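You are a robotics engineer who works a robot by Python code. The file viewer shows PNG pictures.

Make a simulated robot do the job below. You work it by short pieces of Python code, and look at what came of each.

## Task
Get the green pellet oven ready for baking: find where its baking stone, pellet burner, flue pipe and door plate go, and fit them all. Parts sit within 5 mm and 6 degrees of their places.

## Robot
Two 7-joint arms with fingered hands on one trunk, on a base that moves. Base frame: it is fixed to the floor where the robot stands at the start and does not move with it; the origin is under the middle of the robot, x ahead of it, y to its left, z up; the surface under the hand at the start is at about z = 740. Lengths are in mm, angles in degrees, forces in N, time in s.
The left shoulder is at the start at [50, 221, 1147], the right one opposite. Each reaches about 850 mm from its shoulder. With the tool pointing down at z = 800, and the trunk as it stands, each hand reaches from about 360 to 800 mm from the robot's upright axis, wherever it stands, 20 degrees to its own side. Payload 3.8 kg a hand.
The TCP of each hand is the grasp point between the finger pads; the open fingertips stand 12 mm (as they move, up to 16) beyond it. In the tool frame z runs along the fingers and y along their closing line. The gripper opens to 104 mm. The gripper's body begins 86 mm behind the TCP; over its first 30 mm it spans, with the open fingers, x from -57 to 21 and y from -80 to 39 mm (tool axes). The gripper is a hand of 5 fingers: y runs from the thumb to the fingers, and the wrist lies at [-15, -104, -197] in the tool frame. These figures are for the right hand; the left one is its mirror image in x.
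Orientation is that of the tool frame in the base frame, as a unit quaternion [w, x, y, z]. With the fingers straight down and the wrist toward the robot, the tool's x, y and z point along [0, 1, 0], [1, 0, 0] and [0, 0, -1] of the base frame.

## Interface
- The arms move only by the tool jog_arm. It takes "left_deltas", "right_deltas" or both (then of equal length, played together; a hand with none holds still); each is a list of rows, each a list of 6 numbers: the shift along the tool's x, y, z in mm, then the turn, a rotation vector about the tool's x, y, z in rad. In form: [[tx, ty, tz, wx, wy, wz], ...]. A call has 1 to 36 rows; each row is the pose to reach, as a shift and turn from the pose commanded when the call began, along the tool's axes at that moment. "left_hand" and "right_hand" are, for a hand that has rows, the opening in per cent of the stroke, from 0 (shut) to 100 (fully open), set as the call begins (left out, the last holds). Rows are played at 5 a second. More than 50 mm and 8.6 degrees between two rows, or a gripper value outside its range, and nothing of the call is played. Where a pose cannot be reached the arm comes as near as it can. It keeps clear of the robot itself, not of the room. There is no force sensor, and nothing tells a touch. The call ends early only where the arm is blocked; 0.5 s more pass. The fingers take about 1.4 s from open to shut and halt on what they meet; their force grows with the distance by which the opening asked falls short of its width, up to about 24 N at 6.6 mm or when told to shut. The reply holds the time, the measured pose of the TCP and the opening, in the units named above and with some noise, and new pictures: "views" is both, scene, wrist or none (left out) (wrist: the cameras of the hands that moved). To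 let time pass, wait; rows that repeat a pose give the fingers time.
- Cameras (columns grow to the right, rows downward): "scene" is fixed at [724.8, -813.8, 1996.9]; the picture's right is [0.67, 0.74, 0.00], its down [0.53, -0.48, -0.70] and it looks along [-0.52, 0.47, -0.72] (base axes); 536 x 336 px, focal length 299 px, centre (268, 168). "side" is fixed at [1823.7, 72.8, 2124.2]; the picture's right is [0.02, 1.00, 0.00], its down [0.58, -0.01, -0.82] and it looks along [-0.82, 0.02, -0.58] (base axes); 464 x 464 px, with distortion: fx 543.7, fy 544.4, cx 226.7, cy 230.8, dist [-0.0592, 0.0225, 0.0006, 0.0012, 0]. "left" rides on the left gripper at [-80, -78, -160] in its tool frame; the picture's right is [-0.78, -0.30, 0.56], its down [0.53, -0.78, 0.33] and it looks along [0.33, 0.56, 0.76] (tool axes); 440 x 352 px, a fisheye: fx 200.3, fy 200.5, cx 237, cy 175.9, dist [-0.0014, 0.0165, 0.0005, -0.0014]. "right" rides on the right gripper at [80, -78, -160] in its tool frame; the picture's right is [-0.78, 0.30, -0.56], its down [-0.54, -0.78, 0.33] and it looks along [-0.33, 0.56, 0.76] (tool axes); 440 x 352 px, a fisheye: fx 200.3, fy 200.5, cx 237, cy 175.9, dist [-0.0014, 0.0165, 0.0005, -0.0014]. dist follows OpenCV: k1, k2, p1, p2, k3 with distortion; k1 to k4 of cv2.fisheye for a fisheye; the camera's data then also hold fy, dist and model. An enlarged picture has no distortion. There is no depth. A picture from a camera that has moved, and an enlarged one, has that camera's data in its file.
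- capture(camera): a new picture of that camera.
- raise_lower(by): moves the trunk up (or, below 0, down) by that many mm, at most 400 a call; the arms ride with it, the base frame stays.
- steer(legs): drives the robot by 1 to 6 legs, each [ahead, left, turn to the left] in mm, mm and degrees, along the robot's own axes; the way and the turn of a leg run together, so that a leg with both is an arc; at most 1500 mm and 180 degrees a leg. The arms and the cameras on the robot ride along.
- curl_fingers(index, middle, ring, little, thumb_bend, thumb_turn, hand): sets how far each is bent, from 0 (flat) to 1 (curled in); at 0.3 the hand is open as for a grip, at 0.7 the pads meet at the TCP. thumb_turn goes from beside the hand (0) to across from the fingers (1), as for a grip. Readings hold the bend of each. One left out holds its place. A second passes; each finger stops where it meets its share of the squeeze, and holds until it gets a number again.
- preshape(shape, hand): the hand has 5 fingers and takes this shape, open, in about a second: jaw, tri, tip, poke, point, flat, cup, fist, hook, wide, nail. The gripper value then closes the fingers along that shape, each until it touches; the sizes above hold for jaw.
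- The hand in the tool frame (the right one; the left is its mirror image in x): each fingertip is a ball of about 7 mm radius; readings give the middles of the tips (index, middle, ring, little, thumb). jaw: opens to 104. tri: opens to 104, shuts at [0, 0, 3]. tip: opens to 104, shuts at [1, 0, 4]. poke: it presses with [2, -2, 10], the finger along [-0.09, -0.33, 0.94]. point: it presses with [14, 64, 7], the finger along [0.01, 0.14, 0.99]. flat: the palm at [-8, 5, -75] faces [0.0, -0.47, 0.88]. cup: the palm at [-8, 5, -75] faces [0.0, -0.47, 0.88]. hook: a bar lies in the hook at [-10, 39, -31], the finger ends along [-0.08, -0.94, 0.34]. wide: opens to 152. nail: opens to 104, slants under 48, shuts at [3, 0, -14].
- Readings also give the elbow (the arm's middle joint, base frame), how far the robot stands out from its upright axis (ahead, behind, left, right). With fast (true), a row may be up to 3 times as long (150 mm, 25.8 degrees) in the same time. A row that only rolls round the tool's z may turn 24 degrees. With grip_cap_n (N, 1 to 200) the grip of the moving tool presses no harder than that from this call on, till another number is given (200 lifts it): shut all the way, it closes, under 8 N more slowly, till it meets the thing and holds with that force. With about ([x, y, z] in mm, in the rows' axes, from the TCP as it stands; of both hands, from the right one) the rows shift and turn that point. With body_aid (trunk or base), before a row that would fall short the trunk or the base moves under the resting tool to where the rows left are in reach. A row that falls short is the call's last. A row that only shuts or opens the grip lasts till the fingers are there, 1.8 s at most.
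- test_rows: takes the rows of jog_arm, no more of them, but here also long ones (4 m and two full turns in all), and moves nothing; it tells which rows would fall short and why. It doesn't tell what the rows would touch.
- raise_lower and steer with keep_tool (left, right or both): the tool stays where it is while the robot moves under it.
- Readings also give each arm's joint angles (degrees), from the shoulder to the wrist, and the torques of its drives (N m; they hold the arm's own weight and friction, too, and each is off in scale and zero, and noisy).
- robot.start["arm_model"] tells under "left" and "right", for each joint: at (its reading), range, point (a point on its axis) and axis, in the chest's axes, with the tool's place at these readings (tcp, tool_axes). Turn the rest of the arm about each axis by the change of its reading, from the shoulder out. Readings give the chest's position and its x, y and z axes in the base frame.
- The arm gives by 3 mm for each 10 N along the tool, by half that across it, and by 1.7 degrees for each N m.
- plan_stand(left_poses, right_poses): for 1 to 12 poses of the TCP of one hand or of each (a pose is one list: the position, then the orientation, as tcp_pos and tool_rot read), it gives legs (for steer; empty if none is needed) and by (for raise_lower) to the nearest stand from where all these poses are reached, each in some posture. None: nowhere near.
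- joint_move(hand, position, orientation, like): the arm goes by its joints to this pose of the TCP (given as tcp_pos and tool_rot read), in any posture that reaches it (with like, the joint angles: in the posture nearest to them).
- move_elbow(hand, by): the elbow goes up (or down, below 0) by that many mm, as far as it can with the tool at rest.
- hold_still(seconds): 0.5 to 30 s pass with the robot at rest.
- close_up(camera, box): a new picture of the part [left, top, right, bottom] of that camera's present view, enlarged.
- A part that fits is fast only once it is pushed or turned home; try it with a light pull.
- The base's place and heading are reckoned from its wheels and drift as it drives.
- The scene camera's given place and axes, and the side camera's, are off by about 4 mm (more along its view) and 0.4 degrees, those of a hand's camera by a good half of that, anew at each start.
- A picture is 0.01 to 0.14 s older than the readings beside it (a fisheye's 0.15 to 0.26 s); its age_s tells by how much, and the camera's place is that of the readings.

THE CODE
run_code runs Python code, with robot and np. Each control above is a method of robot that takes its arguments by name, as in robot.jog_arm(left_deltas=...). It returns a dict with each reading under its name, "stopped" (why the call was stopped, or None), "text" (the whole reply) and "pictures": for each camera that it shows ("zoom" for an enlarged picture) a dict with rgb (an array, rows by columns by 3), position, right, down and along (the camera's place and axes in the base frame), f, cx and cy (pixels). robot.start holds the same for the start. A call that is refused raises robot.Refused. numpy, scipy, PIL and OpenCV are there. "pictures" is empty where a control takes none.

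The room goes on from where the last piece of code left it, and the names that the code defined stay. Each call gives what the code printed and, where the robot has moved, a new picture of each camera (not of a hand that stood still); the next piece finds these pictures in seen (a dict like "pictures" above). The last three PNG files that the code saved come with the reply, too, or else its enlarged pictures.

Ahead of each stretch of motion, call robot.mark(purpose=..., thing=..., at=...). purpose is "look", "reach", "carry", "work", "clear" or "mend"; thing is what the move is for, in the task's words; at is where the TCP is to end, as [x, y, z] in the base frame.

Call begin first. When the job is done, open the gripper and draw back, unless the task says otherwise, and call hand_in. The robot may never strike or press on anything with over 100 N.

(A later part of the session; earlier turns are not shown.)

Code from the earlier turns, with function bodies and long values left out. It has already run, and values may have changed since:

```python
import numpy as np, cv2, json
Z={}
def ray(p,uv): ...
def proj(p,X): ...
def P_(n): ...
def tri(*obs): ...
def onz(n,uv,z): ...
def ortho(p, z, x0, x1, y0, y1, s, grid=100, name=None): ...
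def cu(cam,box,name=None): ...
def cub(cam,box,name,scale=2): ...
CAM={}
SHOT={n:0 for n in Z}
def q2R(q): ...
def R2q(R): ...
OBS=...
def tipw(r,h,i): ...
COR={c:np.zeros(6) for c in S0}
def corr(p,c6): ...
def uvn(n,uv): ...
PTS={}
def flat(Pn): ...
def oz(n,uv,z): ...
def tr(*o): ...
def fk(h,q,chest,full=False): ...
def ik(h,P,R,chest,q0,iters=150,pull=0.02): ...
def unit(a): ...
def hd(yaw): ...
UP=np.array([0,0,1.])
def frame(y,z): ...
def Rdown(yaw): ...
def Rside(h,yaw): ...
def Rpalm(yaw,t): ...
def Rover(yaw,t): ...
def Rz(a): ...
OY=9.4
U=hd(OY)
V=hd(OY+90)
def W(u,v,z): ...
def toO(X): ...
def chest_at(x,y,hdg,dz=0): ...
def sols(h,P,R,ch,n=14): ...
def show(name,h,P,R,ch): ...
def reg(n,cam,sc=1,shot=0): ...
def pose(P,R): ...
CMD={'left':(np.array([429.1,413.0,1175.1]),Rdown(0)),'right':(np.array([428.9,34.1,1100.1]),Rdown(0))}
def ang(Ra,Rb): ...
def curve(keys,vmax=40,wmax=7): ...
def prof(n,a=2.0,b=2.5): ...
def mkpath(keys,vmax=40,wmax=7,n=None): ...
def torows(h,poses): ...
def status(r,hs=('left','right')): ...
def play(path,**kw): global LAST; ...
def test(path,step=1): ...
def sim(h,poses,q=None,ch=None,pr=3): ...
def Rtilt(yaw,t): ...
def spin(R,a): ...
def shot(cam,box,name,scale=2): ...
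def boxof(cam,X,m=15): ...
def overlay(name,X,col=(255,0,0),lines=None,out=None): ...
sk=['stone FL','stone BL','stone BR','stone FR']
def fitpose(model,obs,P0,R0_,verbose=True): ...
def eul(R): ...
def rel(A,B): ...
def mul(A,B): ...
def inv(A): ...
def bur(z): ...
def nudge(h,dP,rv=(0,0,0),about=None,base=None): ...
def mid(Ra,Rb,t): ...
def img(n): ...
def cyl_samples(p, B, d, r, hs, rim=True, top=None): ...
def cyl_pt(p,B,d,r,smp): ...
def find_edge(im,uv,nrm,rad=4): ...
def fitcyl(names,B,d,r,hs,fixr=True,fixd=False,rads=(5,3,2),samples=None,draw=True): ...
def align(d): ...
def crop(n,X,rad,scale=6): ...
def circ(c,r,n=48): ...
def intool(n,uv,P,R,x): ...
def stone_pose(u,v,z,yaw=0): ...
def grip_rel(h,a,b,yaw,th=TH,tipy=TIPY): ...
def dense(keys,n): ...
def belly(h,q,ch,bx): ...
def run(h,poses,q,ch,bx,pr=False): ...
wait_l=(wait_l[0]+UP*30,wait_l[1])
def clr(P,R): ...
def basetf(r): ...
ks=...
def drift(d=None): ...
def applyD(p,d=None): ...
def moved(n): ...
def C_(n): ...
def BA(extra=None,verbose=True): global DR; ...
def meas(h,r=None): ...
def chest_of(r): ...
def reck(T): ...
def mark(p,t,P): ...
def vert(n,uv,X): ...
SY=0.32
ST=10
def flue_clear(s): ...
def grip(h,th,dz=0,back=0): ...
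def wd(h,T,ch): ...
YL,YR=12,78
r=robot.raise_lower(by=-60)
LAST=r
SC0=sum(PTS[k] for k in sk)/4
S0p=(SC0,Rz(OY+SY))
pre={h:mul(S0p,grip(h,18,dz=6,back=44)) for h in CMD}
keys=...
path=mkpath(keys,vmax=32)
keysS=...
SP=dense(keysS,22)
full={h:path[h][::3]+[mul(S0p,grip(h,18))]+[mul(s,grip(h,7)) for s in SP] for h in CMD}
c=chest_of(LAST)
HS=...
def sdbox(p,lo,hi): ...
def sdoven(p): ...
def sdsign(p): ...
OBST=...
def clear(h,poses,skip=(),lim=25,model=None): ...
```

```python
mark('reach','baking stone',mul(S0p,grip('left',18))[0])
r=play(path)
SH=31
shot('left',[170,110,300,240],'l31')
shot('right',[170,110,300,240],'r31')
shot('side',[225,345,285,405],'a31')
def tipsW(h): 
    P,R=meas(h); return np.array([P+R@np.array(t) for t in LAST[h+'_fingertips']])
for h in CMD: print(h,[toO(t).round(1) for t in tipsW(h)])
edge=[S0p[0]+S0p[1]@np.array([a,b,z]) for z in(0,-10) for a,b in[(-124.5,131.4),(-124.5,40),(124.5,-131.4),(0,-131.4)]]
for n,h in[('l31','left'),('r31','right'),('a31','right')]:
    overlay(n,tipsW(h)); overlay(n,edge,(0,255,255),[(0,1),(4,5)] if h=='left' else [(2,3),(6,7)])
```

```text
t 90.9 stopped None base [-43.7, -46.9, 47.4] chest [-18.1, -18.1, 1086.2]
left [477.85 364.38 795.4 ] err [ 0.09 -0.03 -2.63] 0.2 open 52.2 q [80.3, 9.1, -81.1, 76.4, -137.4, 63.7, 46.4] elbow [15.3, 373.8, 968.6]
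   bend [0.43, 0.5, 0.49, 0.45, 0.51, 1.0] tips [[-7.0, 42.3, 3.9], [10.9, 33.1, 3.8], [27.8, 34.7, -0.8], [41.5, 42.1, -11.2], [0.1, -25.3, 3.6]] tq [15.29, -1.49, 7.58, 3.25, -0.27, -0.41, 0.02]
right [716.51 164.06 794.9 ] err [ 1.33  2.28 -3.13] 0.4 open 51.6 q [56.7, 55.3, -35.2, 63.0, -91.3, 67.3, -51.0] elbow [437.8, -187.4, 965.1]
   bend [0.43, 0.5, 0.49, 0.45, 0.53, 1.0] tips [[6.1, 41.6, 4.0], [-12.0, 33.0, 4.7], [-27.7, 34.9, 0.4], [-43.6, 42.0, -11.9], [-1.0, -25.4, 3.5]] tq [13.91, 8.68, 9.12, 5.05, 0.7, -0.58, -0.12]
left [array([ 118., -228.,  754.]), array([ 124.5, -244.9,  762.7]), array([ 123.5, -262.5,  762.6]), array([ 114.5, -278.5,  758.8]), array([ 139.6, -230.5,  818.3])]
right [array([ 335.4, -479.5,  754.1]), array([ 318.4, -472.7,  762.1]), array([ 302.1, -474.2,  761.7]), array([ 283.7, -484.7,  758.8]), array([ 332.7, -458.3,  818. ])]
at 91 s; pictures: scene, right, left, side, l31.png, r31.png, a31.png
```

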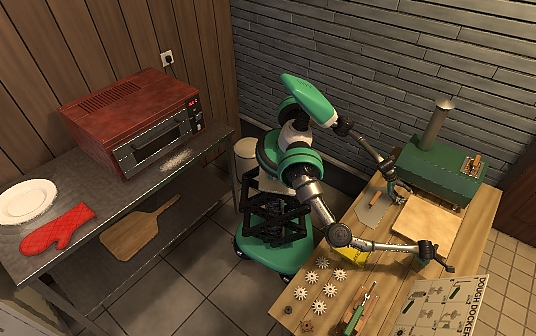

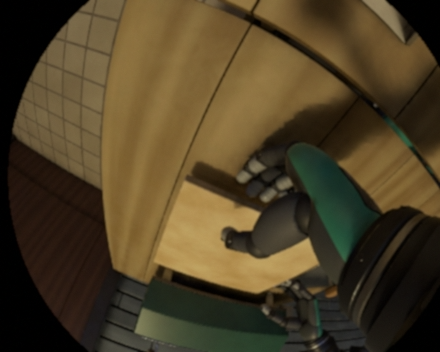

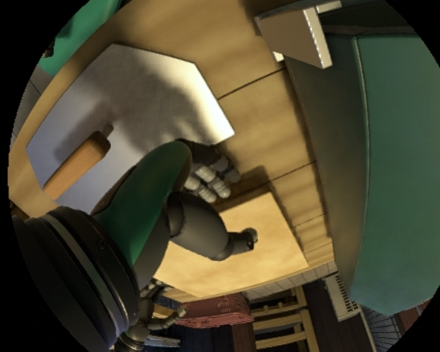

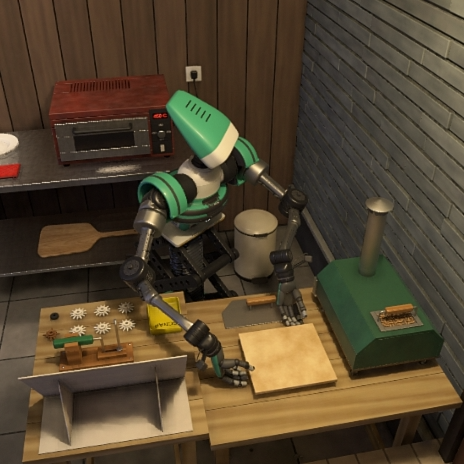

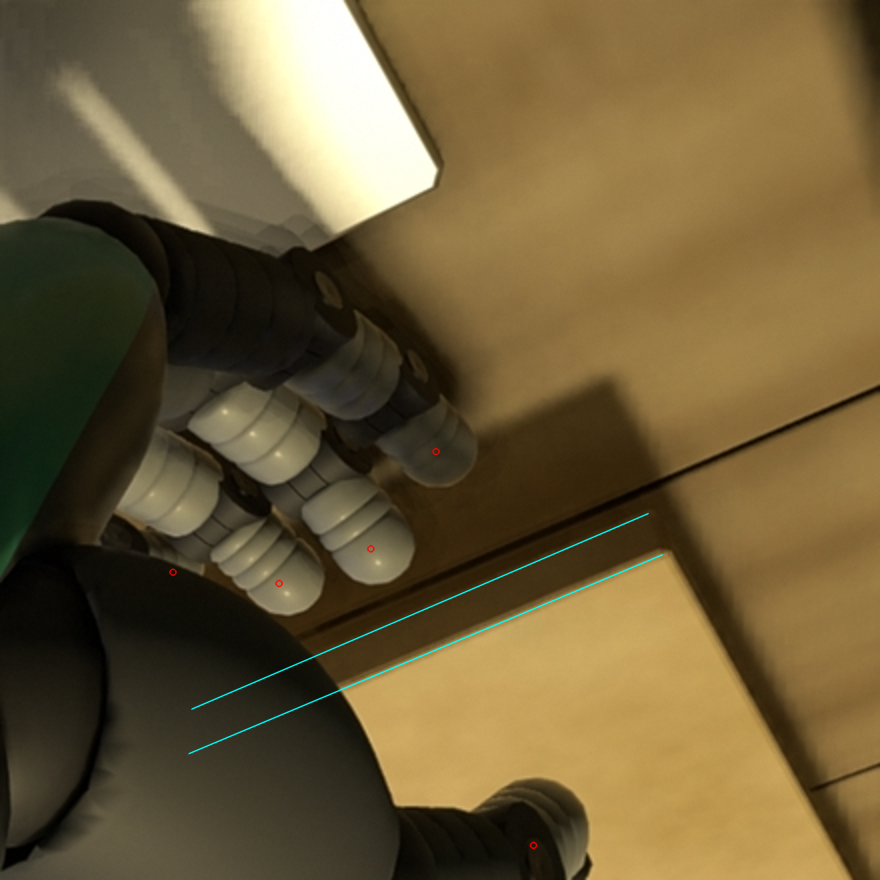

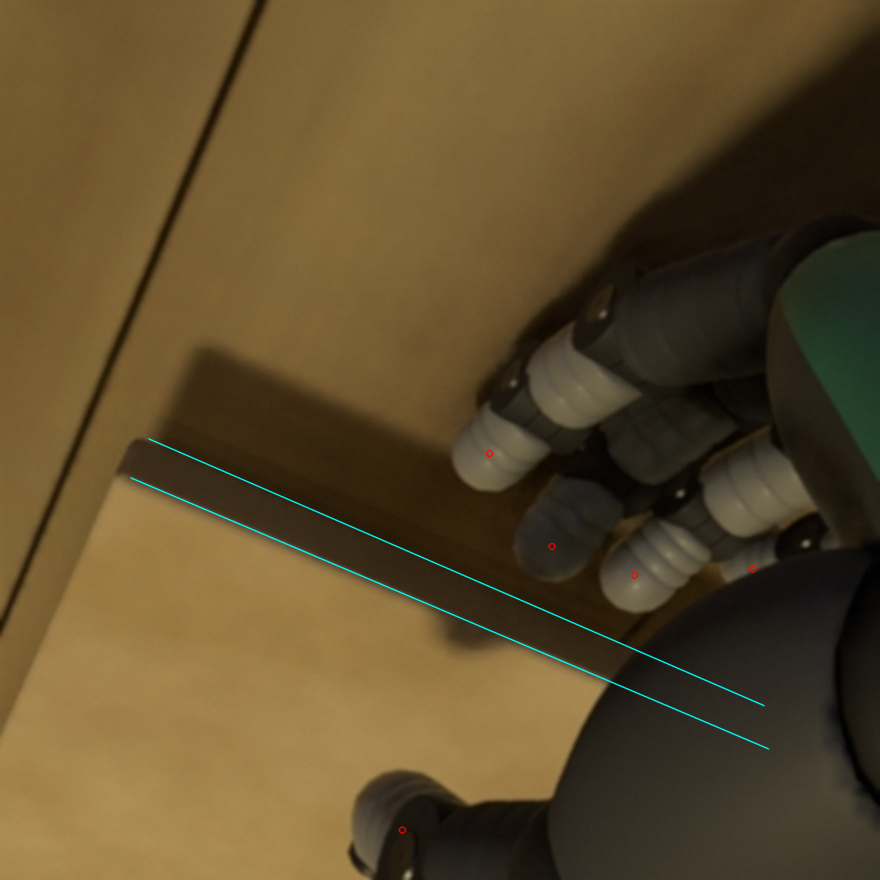

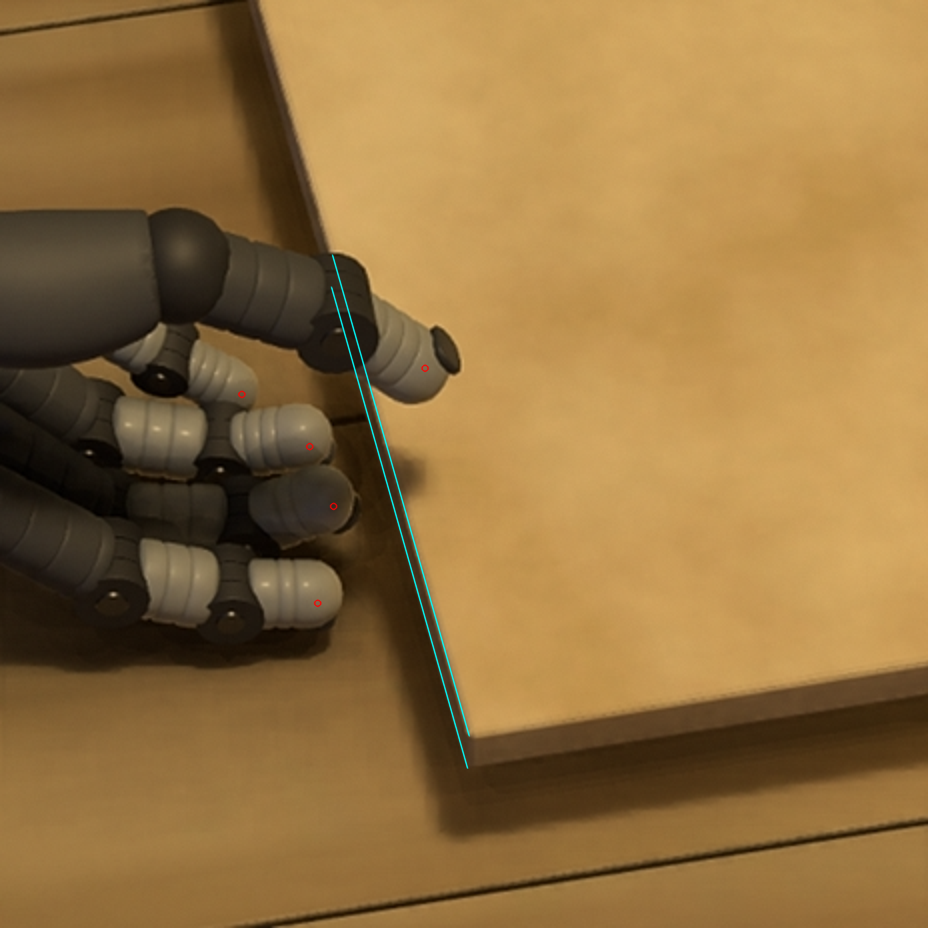

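```python
for h in CMD: CMD[h]=meas(h)
path={h:[mul(S0p,grip(h,18,dz,b)) for dz,b in [(0.5,42.5),(-1.3,40),(-1.6,35),(-1.6,27),(-1.6,18),(-1.6,9),(-1.6,3),(-1.6,0)]] for h in CMD}
r=play(path)
SH=32
shot('left',[170,110,300,240],'l32')
shot('right',[170,110,300,240],'r32')
shot('side',[215,305,345,405],'a32')
for h in CMD: print(h,[toO(t).round(1) for t in tipsW(h)])
SM={'FL':(-124.5,131.4,0),'BL':(124.5,131.4,0),'BR':(124.5,-131.4,0),'FR':(-124.5,-131.4,0)}
def stone_pts(S): return [S[0]+S[1]@np.array(SM[k]) for k in SM]
for n,h in[('l32','left'),('r32','right'),('a32','right')]:
    overlay(n,tipsW(h)); overlay(n,stone_pts(S0p),(0,255,255))
```

```text
t 93.0 stopped None base [-43.7, -47.0, 47.4] chest [-17.8, -18.9, 1087.5]
left [517.86 381.91 788.6 ] err [-0.78  1.22 -1.83] 0.58 open 52.2 q [81.7, 0.8, -80.3, 59.9, -134.3, 58.8, 38.9] elbow [47.5, 344.2, 975.2]
   bend [0.43, 0.51, 0.49, 0.45, 0.51, 1.0] tips [[-7.0, 42.3, 3.9], [11.3, 31.4, 3.7], [27.8, 34.7, -0.8], [41.5, 42.1, -11.2], [0.1, -25.3, 3.6]] tq [18.27, -4.23, 8.47, 4.8, -0.34, -1.89, 0.15]
right [716.86 202.46 789.2 ] err [-0.07 -3.28 -1.23] 0.44 open 51.6 q [61.3, 49.6, -37.9, 58.7, -95.6, 66.2, -49.2] elbow [438.9, -154.9, 963.3]
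   bend [0.43, 0.5, 0.49, 0.45, 0.53, 1.0] tips [[6.1, 41.6, 4.0], [-12.0, 33.0, 4.7], [-27.7, 34.9, 0.4], [-40.2, 42.4, -12.5], [-1.0, -25.4, 3.5]] tq [16.45, 5.23, 9.78, 7.7, 1.56, -1.06, 0.08]
left [array([ 160.1, -216.9,  747.3]), array([ 167.1, -234.2,  757.5]), array([ 165.4, -251.5,  755.7]), array([ 156.3, -267.4,  751.8]), array([ 182.1, -220. ,  811.5])]
right [array([ 342.4, -441.9,  748.5]), array([ 325.3, -435. ,  756.3]), array([ 309. , -436.4,  755.7]), array([ 293.8, -448.1,  752.5]), array([ 339.1, -420.4,  812.2])]
at 93 s; pictures: scene, right, left, side, l32.png, r32.png, a32.png
```

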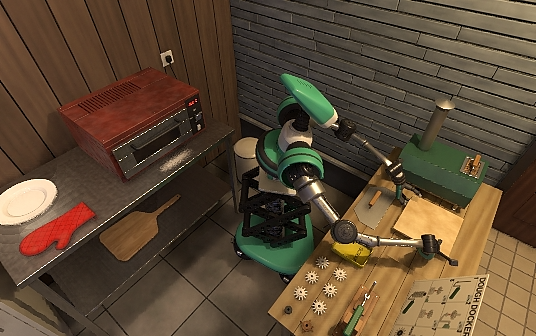

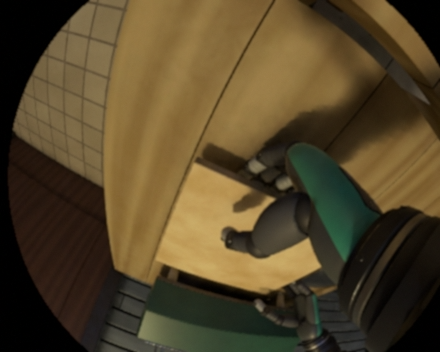

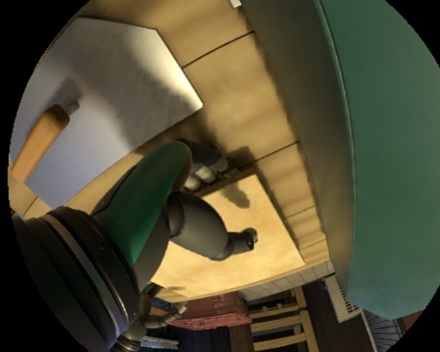

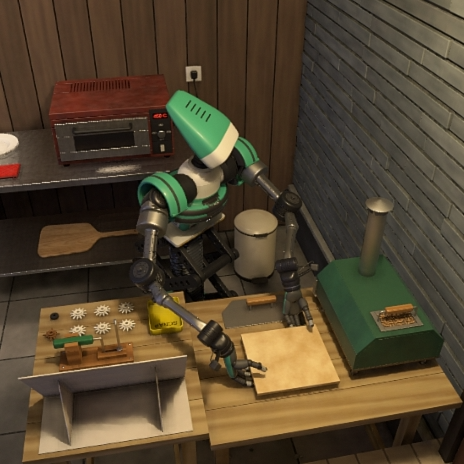

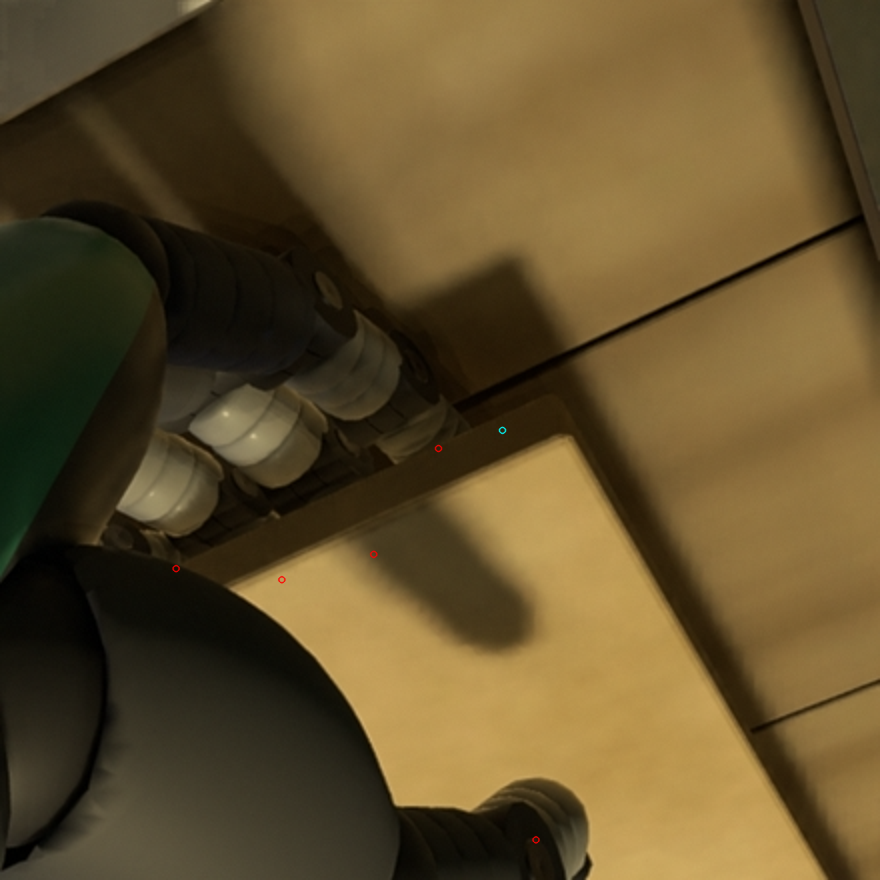

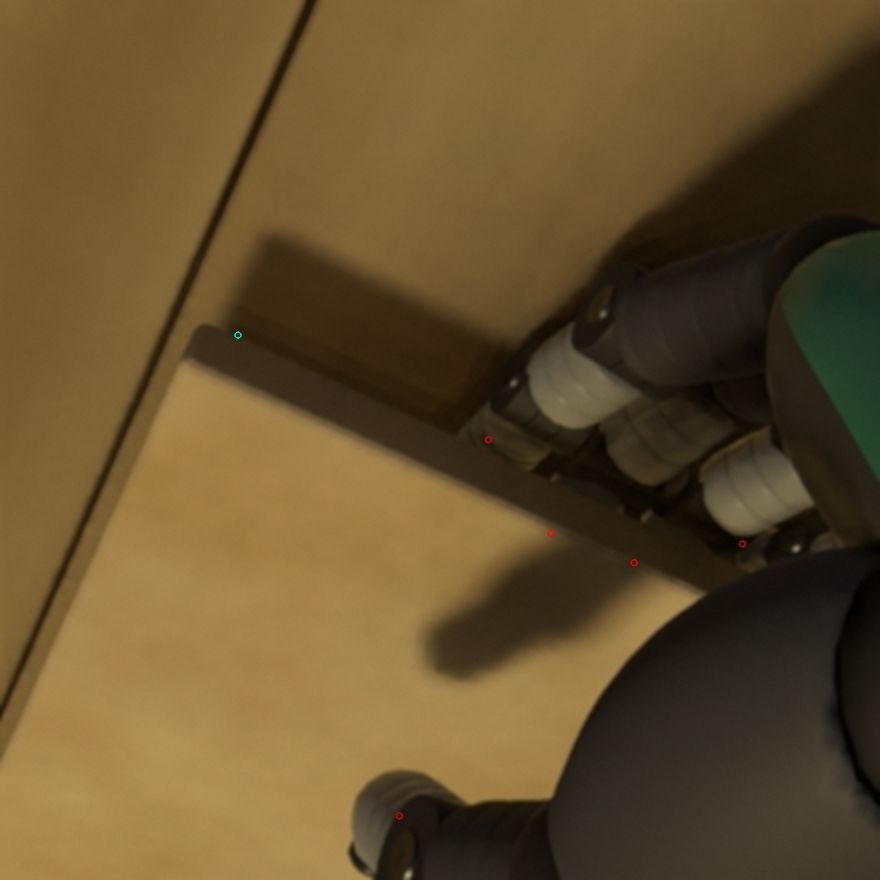

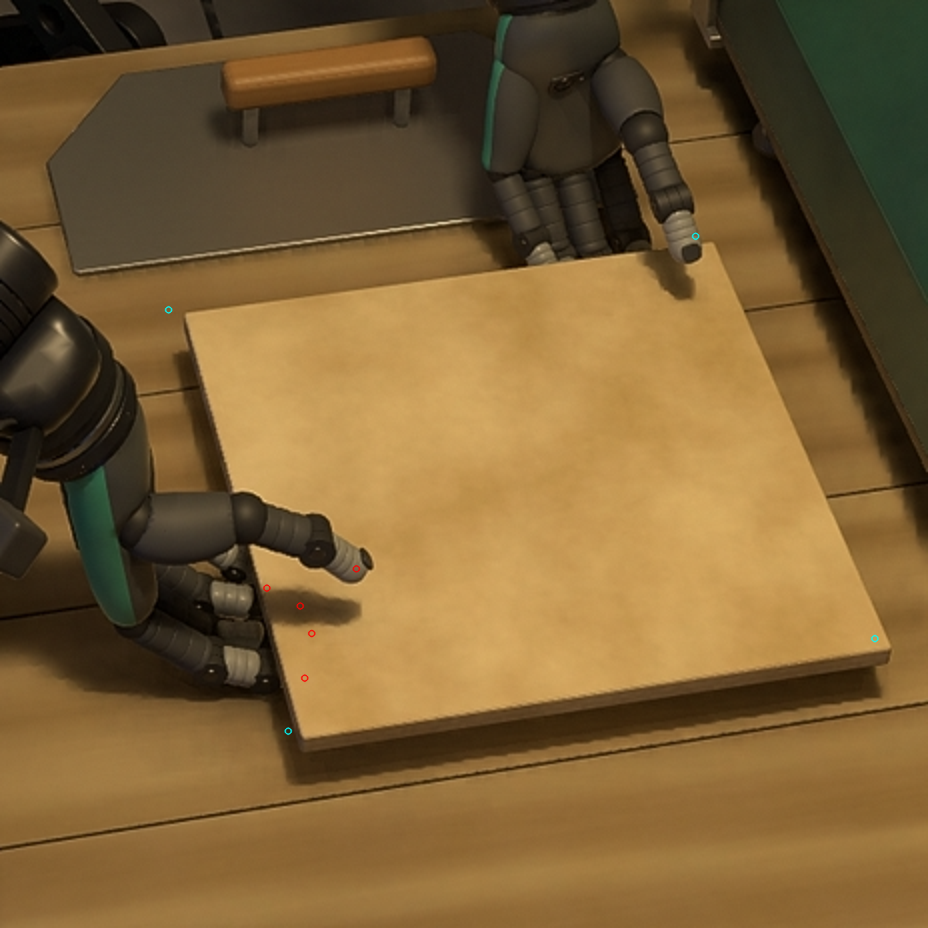

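```python
obs=[('FL','a32',(713,243)),('BL','a32',(890,651)),('BR','a32',(302,739)),('FR','a32',(185,314)),('FL','l32',(568,433)),('BR','r32',(184,361))]
S1=fitpose(SM,obs,*S0p); print(toO(S1[0]),eul(S1[1]),toO(S0p[0]),eul(S0p[1]))
print([toO(p) for p in stone_pts(S1)])
for h in CMD: print(h,[(S1[1].T@(t-S1[0])).round(1) for t in tipsW(h)])
shot('right',[255,275,335,345],'r33')
shot('left',[110,275,200,350],'l33')
shot('scene',[380,185,460,265],'c33')
```

```text
res [0.8  0.92 1.2  0.49 0.75 1.38]
[ 270.52 -323.95  776.35] [ 9.43  0.13 -0.55] [ 264.59 -330.39  776.22] [9.72 0.   0.  ]
[array([ 145.95, -192.62,  775.37]), array([ 394.95, -192.48,  774.81]), array([ 395.1 , -455.27,  777.34]), array([ 146.1 , -455.41,  777.9 ])]
left [array([-110.3,  107.4,  -28.3]), array([-103.3,   90. ,  -18.2]), array([-105.1,   72.7,  -20.2]), array([-114.1,   56.9,  -24.3]), array([-88.4, 103.7,  35.9])]
right [array([  71.9, -117.7,  -28.9]), array([  54.8, -110.8,  -21. ]), array([  38.5, -112.2,  -21.6]), array([  23.3, -124. ,  -25. ]), array([ 68.5, -96.8,  35.1])]
at 93 s; pictures: r33.png, l33.png, c33.png
```

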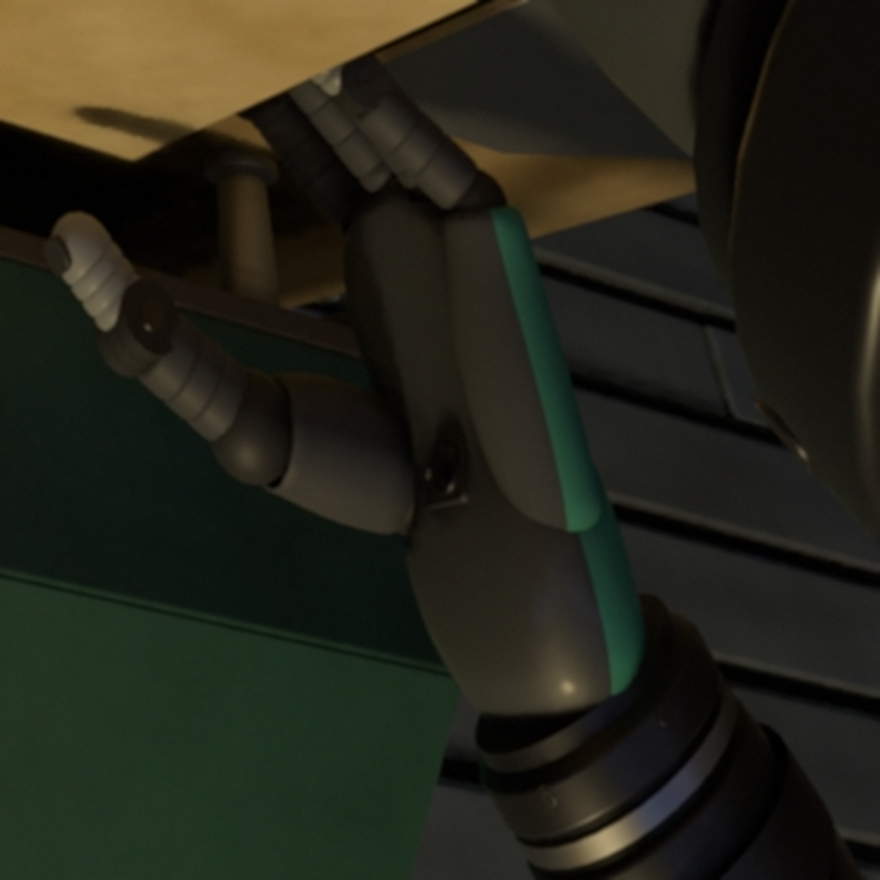

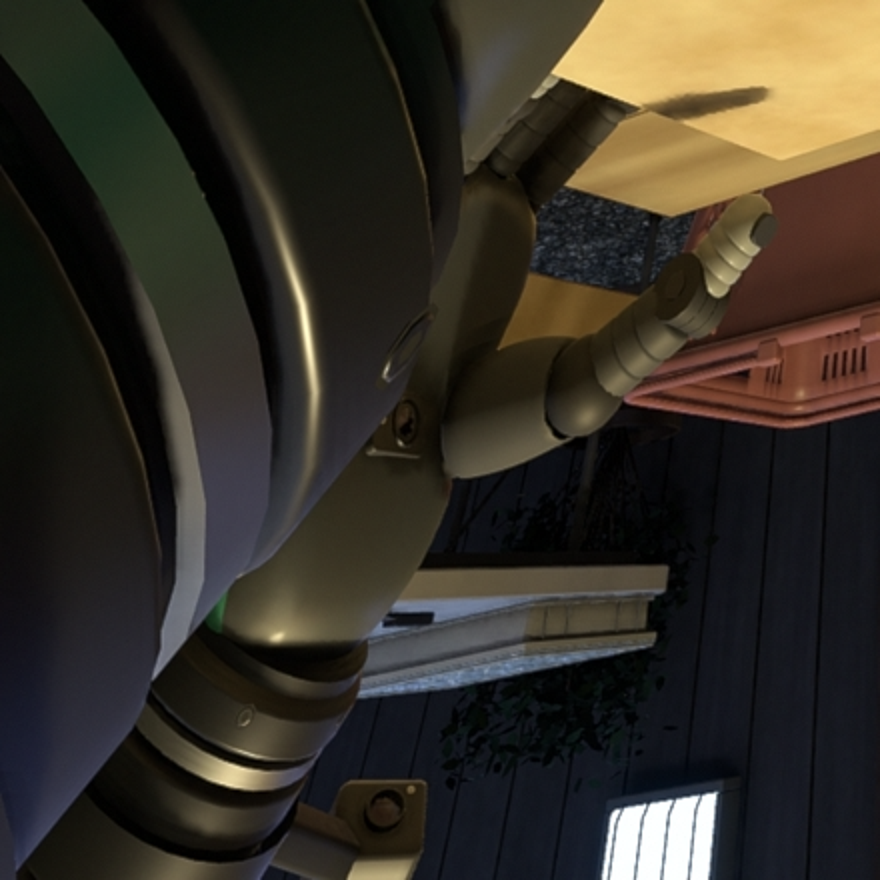

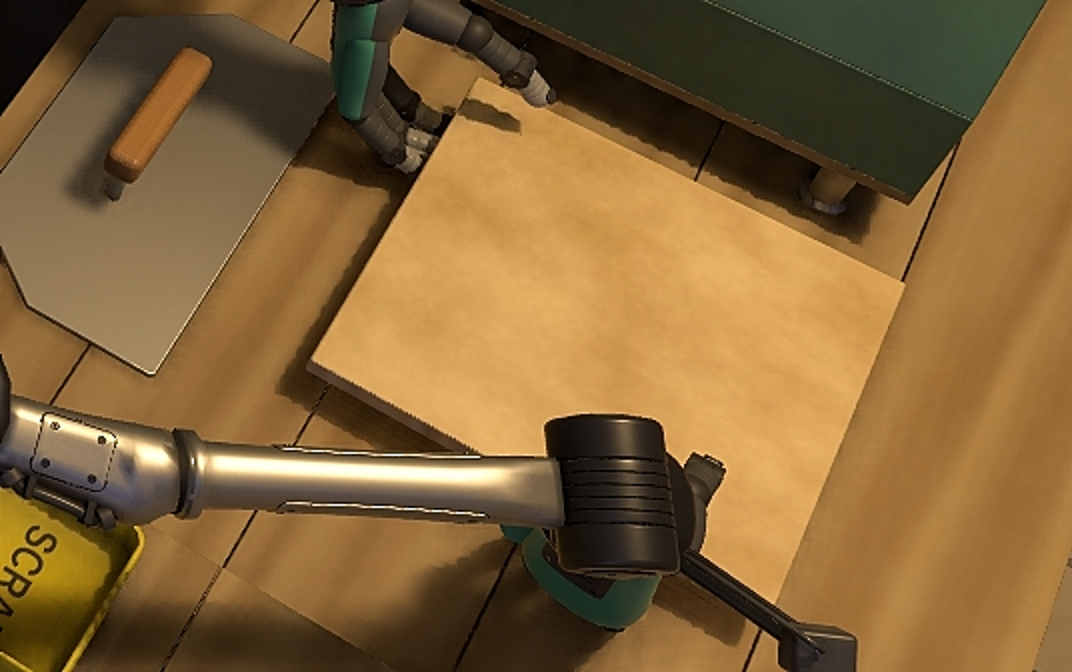

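```python
Pl=np.array([454.54,355.57,968.7]); Rl=Rz(44.4-0.58)@wait_l[1]
J={}
for k,uv,x in [('lMCP',(655,405),46),('lPIP',(592,278),51),('lDIP',(545,215),50),('ltip',(507,183),42),('rtip',(440,185),28),('mtip',(395,205),11),('tIP',(331,441),8),('tMCP',(392,570),0),('ttip',(280,362),0)]:
    J[k]=intool('r26',uv,Pl,Rl,x); print(k,J[k])
for k,uv,x in [('lPIP',(397,511),51),('lDIP',(427,549),50),('ltip',(454,571),42),('iPIP',(451,466),2)]: print(k,intool('c26',uv,Pl,Rl,x))
# right hand from a31
P31=np.array([716.51,164.06,794.9]); R31=pre['right'][1]
off=intool('a31',(311,594),P31,R31,6)-np.array([6.1,41.6,4]); print('off',off)
for k,uv,x in [('iPIP',(113,602),14),('iDIP',(231,622),13),('rPIP',(97,454),-20),('rDIP',(221,468),-21),('lDIP',(160,381),-36)]: print(k,intool('a31',uv,P31,R31,x)-off)
for h in CMD:
    P,R=meas(h)
    for k in('lPIP','lDIP','ltip'): print(h,k,S1[1].T@(P+R@(J[k]*[.88 if h=='left' else -.88,1,1])-S1[0]))
```

```text
lMCP [ 46.    20.84 -81.49]
lPIP [ 51.    32.27 -46.67]
lDIP [ 50.    37.05 -25.99]
ltip [ 42.    42.36 -13.99]
rtip [28.   35.77 -0.95]
mtip [11.   32.56  2.94]
tIP [  8.   -33.91 -17.78]
tMCP [  0.   -41.76 -52.23]
ttip [  0.   -23.54   3.6 ]
lPIP [ 51.    30.23 -46.55]
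lDIP [ 50.    34.56 -27.44]
ltip [ 42.    40.29 -12.27]
iPIP [  2.    37.67 -37.57]
off [-0.1  -2.12 -2.04]
iPIP [ 14.1   47.98 -36.21]
iDIP [ 13.1   47.06 -11.32]
rPIP [-19.9   45.05 -41.11]
rDIP [-20.9   41.81 -15.33]
lDIP [-35.9   37.39 -30.17]
left lPIP [-143.35   46.8    -4.02]
left lDIP [-125.79   51.65  -14.95]
left ltip [-117.74   60.73  -23.58]
right lPIP [  12.58 -151.9    -5.06]
right lDIP [  17.22 -134.2   -15.85]
right ltip [  26.17 -126.01  -24.48]
at 93 s; pictures: none, as the robot has not moved
```

```python
mark('mend','baking stone',CMD['left'][0])
for h in('right','left'):
    r=robot.curl_fingers(hand=h,little=0.385); LAST=r
status(r)
S1=(np.array([S1[0][0],S1[0][1],776.2]),Rz(eul(S1[1])[0]))
GP={'left':(-102.5,116),'right':(80,-108.5)}
def grip(h,th,dz=0,back=0):
    a,b=GP[h]; yaw=YL if h=='left' else YR
    R=Rpalm(yaw,th); tip=np.array([-6 if h=='left' else 6,33.2,4])
    return np.array([a,b,-ST-7+dz])-hd(yaw)*back-R@tip,R
for h in CMD: print(h,[(S1[1].T@(t-S1[0])).round(1) for t in tipsW(h)])
path=mkpath({h:[mul(S1,grip(h,17,-0.8))] for h in CMD},vmax=4,wmax=1)
r=play(path)
SH=34
shot('left',[170,110,300,240],'l34')
shot('right',[170,110,300,240],'r34')
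shot('side',[215,305,345,405],'a34')
for h in CMD: print(h,[(S1[1].T@(t-S1[0])).round(1) for t in tipsW(h)])
for n,h in[('l34','left'),('r34','right'),('a34','right')]:
    overlay(n,tipsW(h)); overlay(n,stone_pts(S1),(0,255,255))
```

```text
t 95.7 stopped None base [-43.7, -46.9, 47.4] chest [-18.3, -17.8, 1086.8]
left [517.74 380.81 791.6 ] err [-0.9   0.12  1.17] 0.07 open 52.2 q [81.7, 0.6, -80.1, 59.9, -134.3, 58.8, 39.3] elbow [46.9, 344.6, 976.4]
   bend [0.43, 0.5, 0.49, 0.39, 0.5, 1.0] tips [[-7.0, 42.3, 3.9], [10.8, 33.3, 3.5], [27.8, 34.7, -0.8], [44.2, 48.2, -14.9], [0.1, -25.3, 3.6]] tq [16.33, -1.37, 7.0, 3.27, -0.36, -0.54, 0.0]
right [714.87 203.28 792.1 ] err [-2.06 -2.46  1.67] 0.34 open 51.6 q [61.4, 49.4, -37.9, 58.8, -95.6, 66.1, -48.6] elbow [442.3, -155.7, 962.9]
   bend [0.43, 0.49, 0.49, 0.37, 0.52, 1.0] tips [[6.1, 41.6, 4.0], [-10.7, 34.2, 4.6], [-27.7, 34.9, 0.4], [-43.3, 51.4, -15.8], [-1.0, -25.4, 3.5]] tq [15.28, 6.78, 8.37, 5.92, 0.67, -0.65, -0.12]
left [array([-110.4,  105.7,  -26. ]), array([-104.3,   88.8,  -17.4]), array([-105. ,   71.3,  -17.4]), array([-118.7,   51.5,  -25.9]), array([-88.8, 103.1,  38.4])]
right [array([  69.8, -116.7,  -24.9]), array([  54. , -110.4,  -18.1]), array([  36.5, -111. ,  -17.5]), array([  17. , -127.8,  -28.3]), array([ 66.8, -95.5,  39. ])]
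t 97.2 stopped None base [-43.7, -46.9, 47.4] chest [-17.9, -18.0, 1086.8]
left [521.16 390.47 792.4 ] err [ 0.91 -1.42  1.08] 0.28 open 52.2 q [81.9, 1.0, -79.9, 58.7, -134.0, 57.1, 37.6] elbow [45.4, 347.4, 979.2]
   bend [0.43, 0.48, 0.49, 0.36, 0.5, 1.0] tips [[-7.0, 42.3, 3.9], [9.6, 35.2, 4.0], [27.8, 34.7, -0.8], [45.4, 51.3, -15.7], [0.1, -25.3, 3.6]] tq [17.29, -2.04, 7.33, 2.82, -0.33, -0.71, 0.0]
right [722.44 209.09 791.2 ] err [-1.23 -0.81 -0.12] 0.32 open 51.6 q [62.9, 47.8, -37.9, 55.3, -95.4, 66.1, -50.9] elbow [441.2, -146.7, 962.9]
   bend [0.43, 0.5, 0.49, 0.42, 0.52, 1.0] tips [[6.1, 41.6, 4.0], [-11.1, 32.5, 3.1], [-27.7, 34.9, 0.4], [-40.5, 45.5, -14.1], [-1.0, -25.4, 3.5]] tq [17.78, 6.1, 9.42, 6.26, 1.28, -1.36, -0.03]
left [array([-104.9,  115. ,  -25.3]), array([-99.3,  99.2, -18.6]), array([-99.9,  80.4, -16.8]), array([-115. ,   59.3,  -28.3]), array([-84.1, 111.9,  39.3])]
right [array([  78.4, -111.7,  -25.9]), array([  61.9, -106.4,  -17. ]), array([  45. , -106.1,  -18.5]), array([  28.9, -120.1,  -24.4]), array([ 75.2, -91.2,  38.2])]
at 97 s; pictures: scene, right, left, side, l34.png, r34.png, a34.png
```

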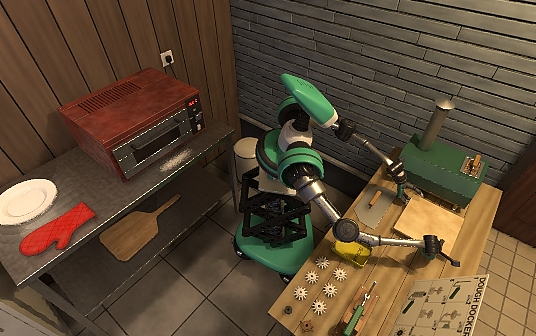

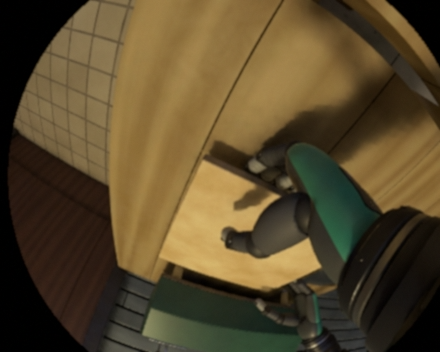

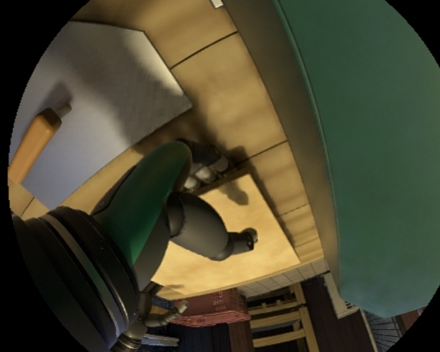

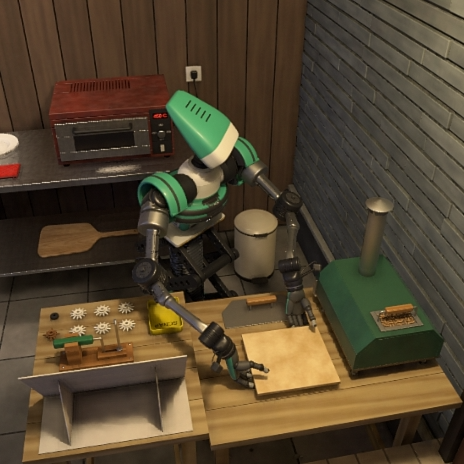

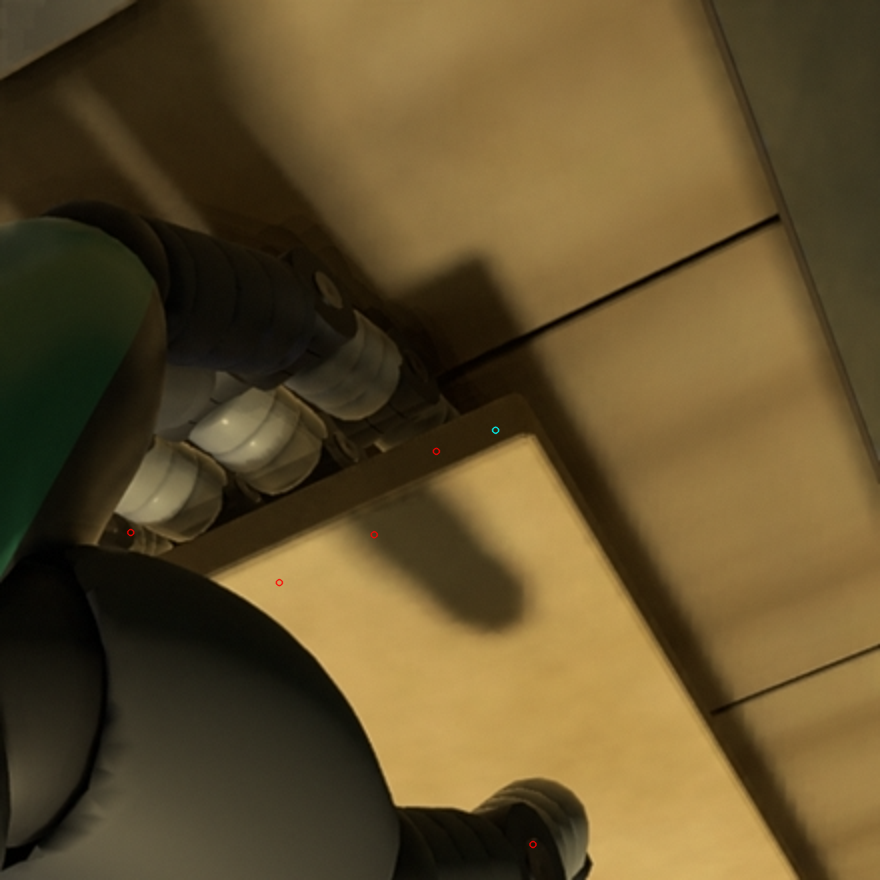

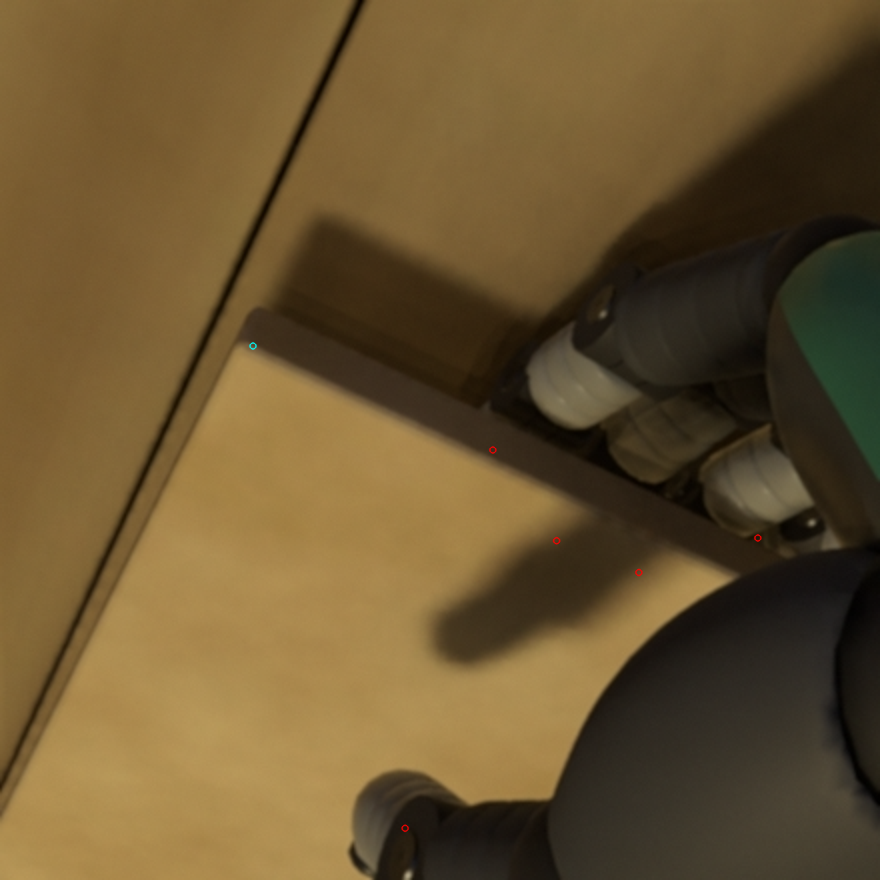

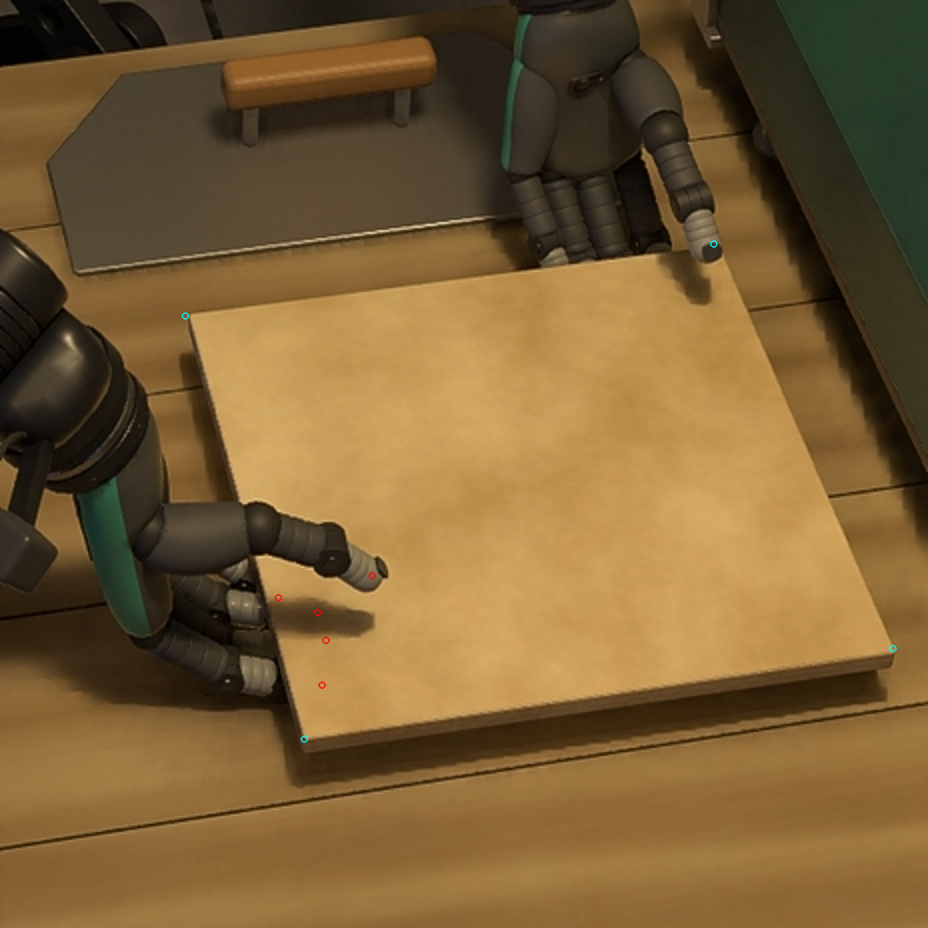

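```python
obs=[('BL','a34',(893,655)),('BR','a34',(305,739)),('FR','a34',(190,315)),('FL','l34',(529,432)),('BR','r34',(239,343))]
S2=fitpose(SM,obs,*S1); print(toO(S2[0]),eul(S2[1]))
for h in CMD: print(h,[(S2[1].T@(t-S2[0])).round(1) for t in tipsW(h)])
mark('carry','baking stone',mul(stone_pose(-100,0,812),grip('left',7))[0])
path={h:[mul(S1,grip(h,th,dz)) for th,dz in [(16,0.3),(14,2),(11.5,4),(9,6),(7.5,7.2),(7,7.5)]] for h in CMD}
r=play(path)
SH=35
shot('left',[170,110,300,240],'l35')
shot('right',[170,110,300,240],'r35')
shot('side',[215,305,345,405],'a35')
for h in CMD: print(h,[(S2[1].T@(t-S2[0])).round(1) for t in tipsW(h)])
for n,h in[('l35','left'),('r35','right'),('a35','right')]:
    overlay(n,tipsW(h)); overlay(n,stone_pts(S2),(0,255,255))
```

```text
res [1.07 0.31 0.52 1.1  0.85]
[ 273.11 -322.65  776.28] [ 8.77 -0.17 -0.35]
left [array([-108.8,  112.6,  -24.4]), array([-103.1,   96.8,  -17.8]), array([-103.4,   78.1,  -16.1]), array([-118.3,   56.8,  -27.7]), array([-87.9, 109.4,  40.2])]
right [array([  77. , -112. ,  -26.9]), array([  60.5, -106.8,  -17.9]), array([  43.5, -106.8,  -19.4]), array([  27.7, -120.9,  -25.3]), array([ 73.8, -91.9,  37.4])]
t 98.9 stopped None base [-43.7, -46.9, 47.4] chest [-17.3, -15.9, 1086.5]
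left [516.27 391.93 797.8 ] err [ 1.43  2.16 -2.34] 0.24 open 52.3 q [78.7, 6.6, -81.6, 68.4, -146.7, 50.9, 48.2] elbow [23.6, 364.9, 961.7]
   bend [0.43, 0.5, 0.5, 0.39, 0.5, 1.0] tips [[-7.0, 42.3, 3.9], [10.9, 33.4, 4.6], [26.2, 34.1, -0.4], [43.8, 48.5, -15.6], [0.1, -25.3, 3.6]] tq [18.48, -1.66, 9.09, 4.1, -1.09, -1.0, 0.05]
right [721.98 204.2  798.8 ] err [-1.43  0.09 -1.34] 0.42 open 51.6 q [55.3, 49.8, -31.4, 58.5, -86.7, 59.9, -57.1] elbow [431.1, -167.8, 948.3]
   bend [0.43, 0.53, 0.53, 0.44, 0.52, 1.0] tips [[6.1, 41.6, 4.0], [-9.9, 28.7, 3.3], [-27.6, 28.8, 0.5], [-42.6, 44.3, -13.2], [-1.0, -25.4, 3.5]] tq [17.94, 10.11, 12.35, 6.72, 1.52, -1.4, -0.15]
left [array([-106.3,  116.2,  -19.9]), array([-100.5,   99.1,  -11.3]), array([-102. ,   83. ,  -11.4]), array([-114.6,   62.2,  -23.9]), array([-96.5, 110.7,  47.1])]
right [array([  77.2, -109.7,  -20.1]), array([  61.7, -105.6,   -7.2]), array([  43.8, -104.8,   -7. ]), array([  26. , -116.9,  -20.7]), array([  71.8, -100.9,   46.4])]
at 99 s; pictures: scene, right, left, side, l35.png, r35.png, a35.png
```

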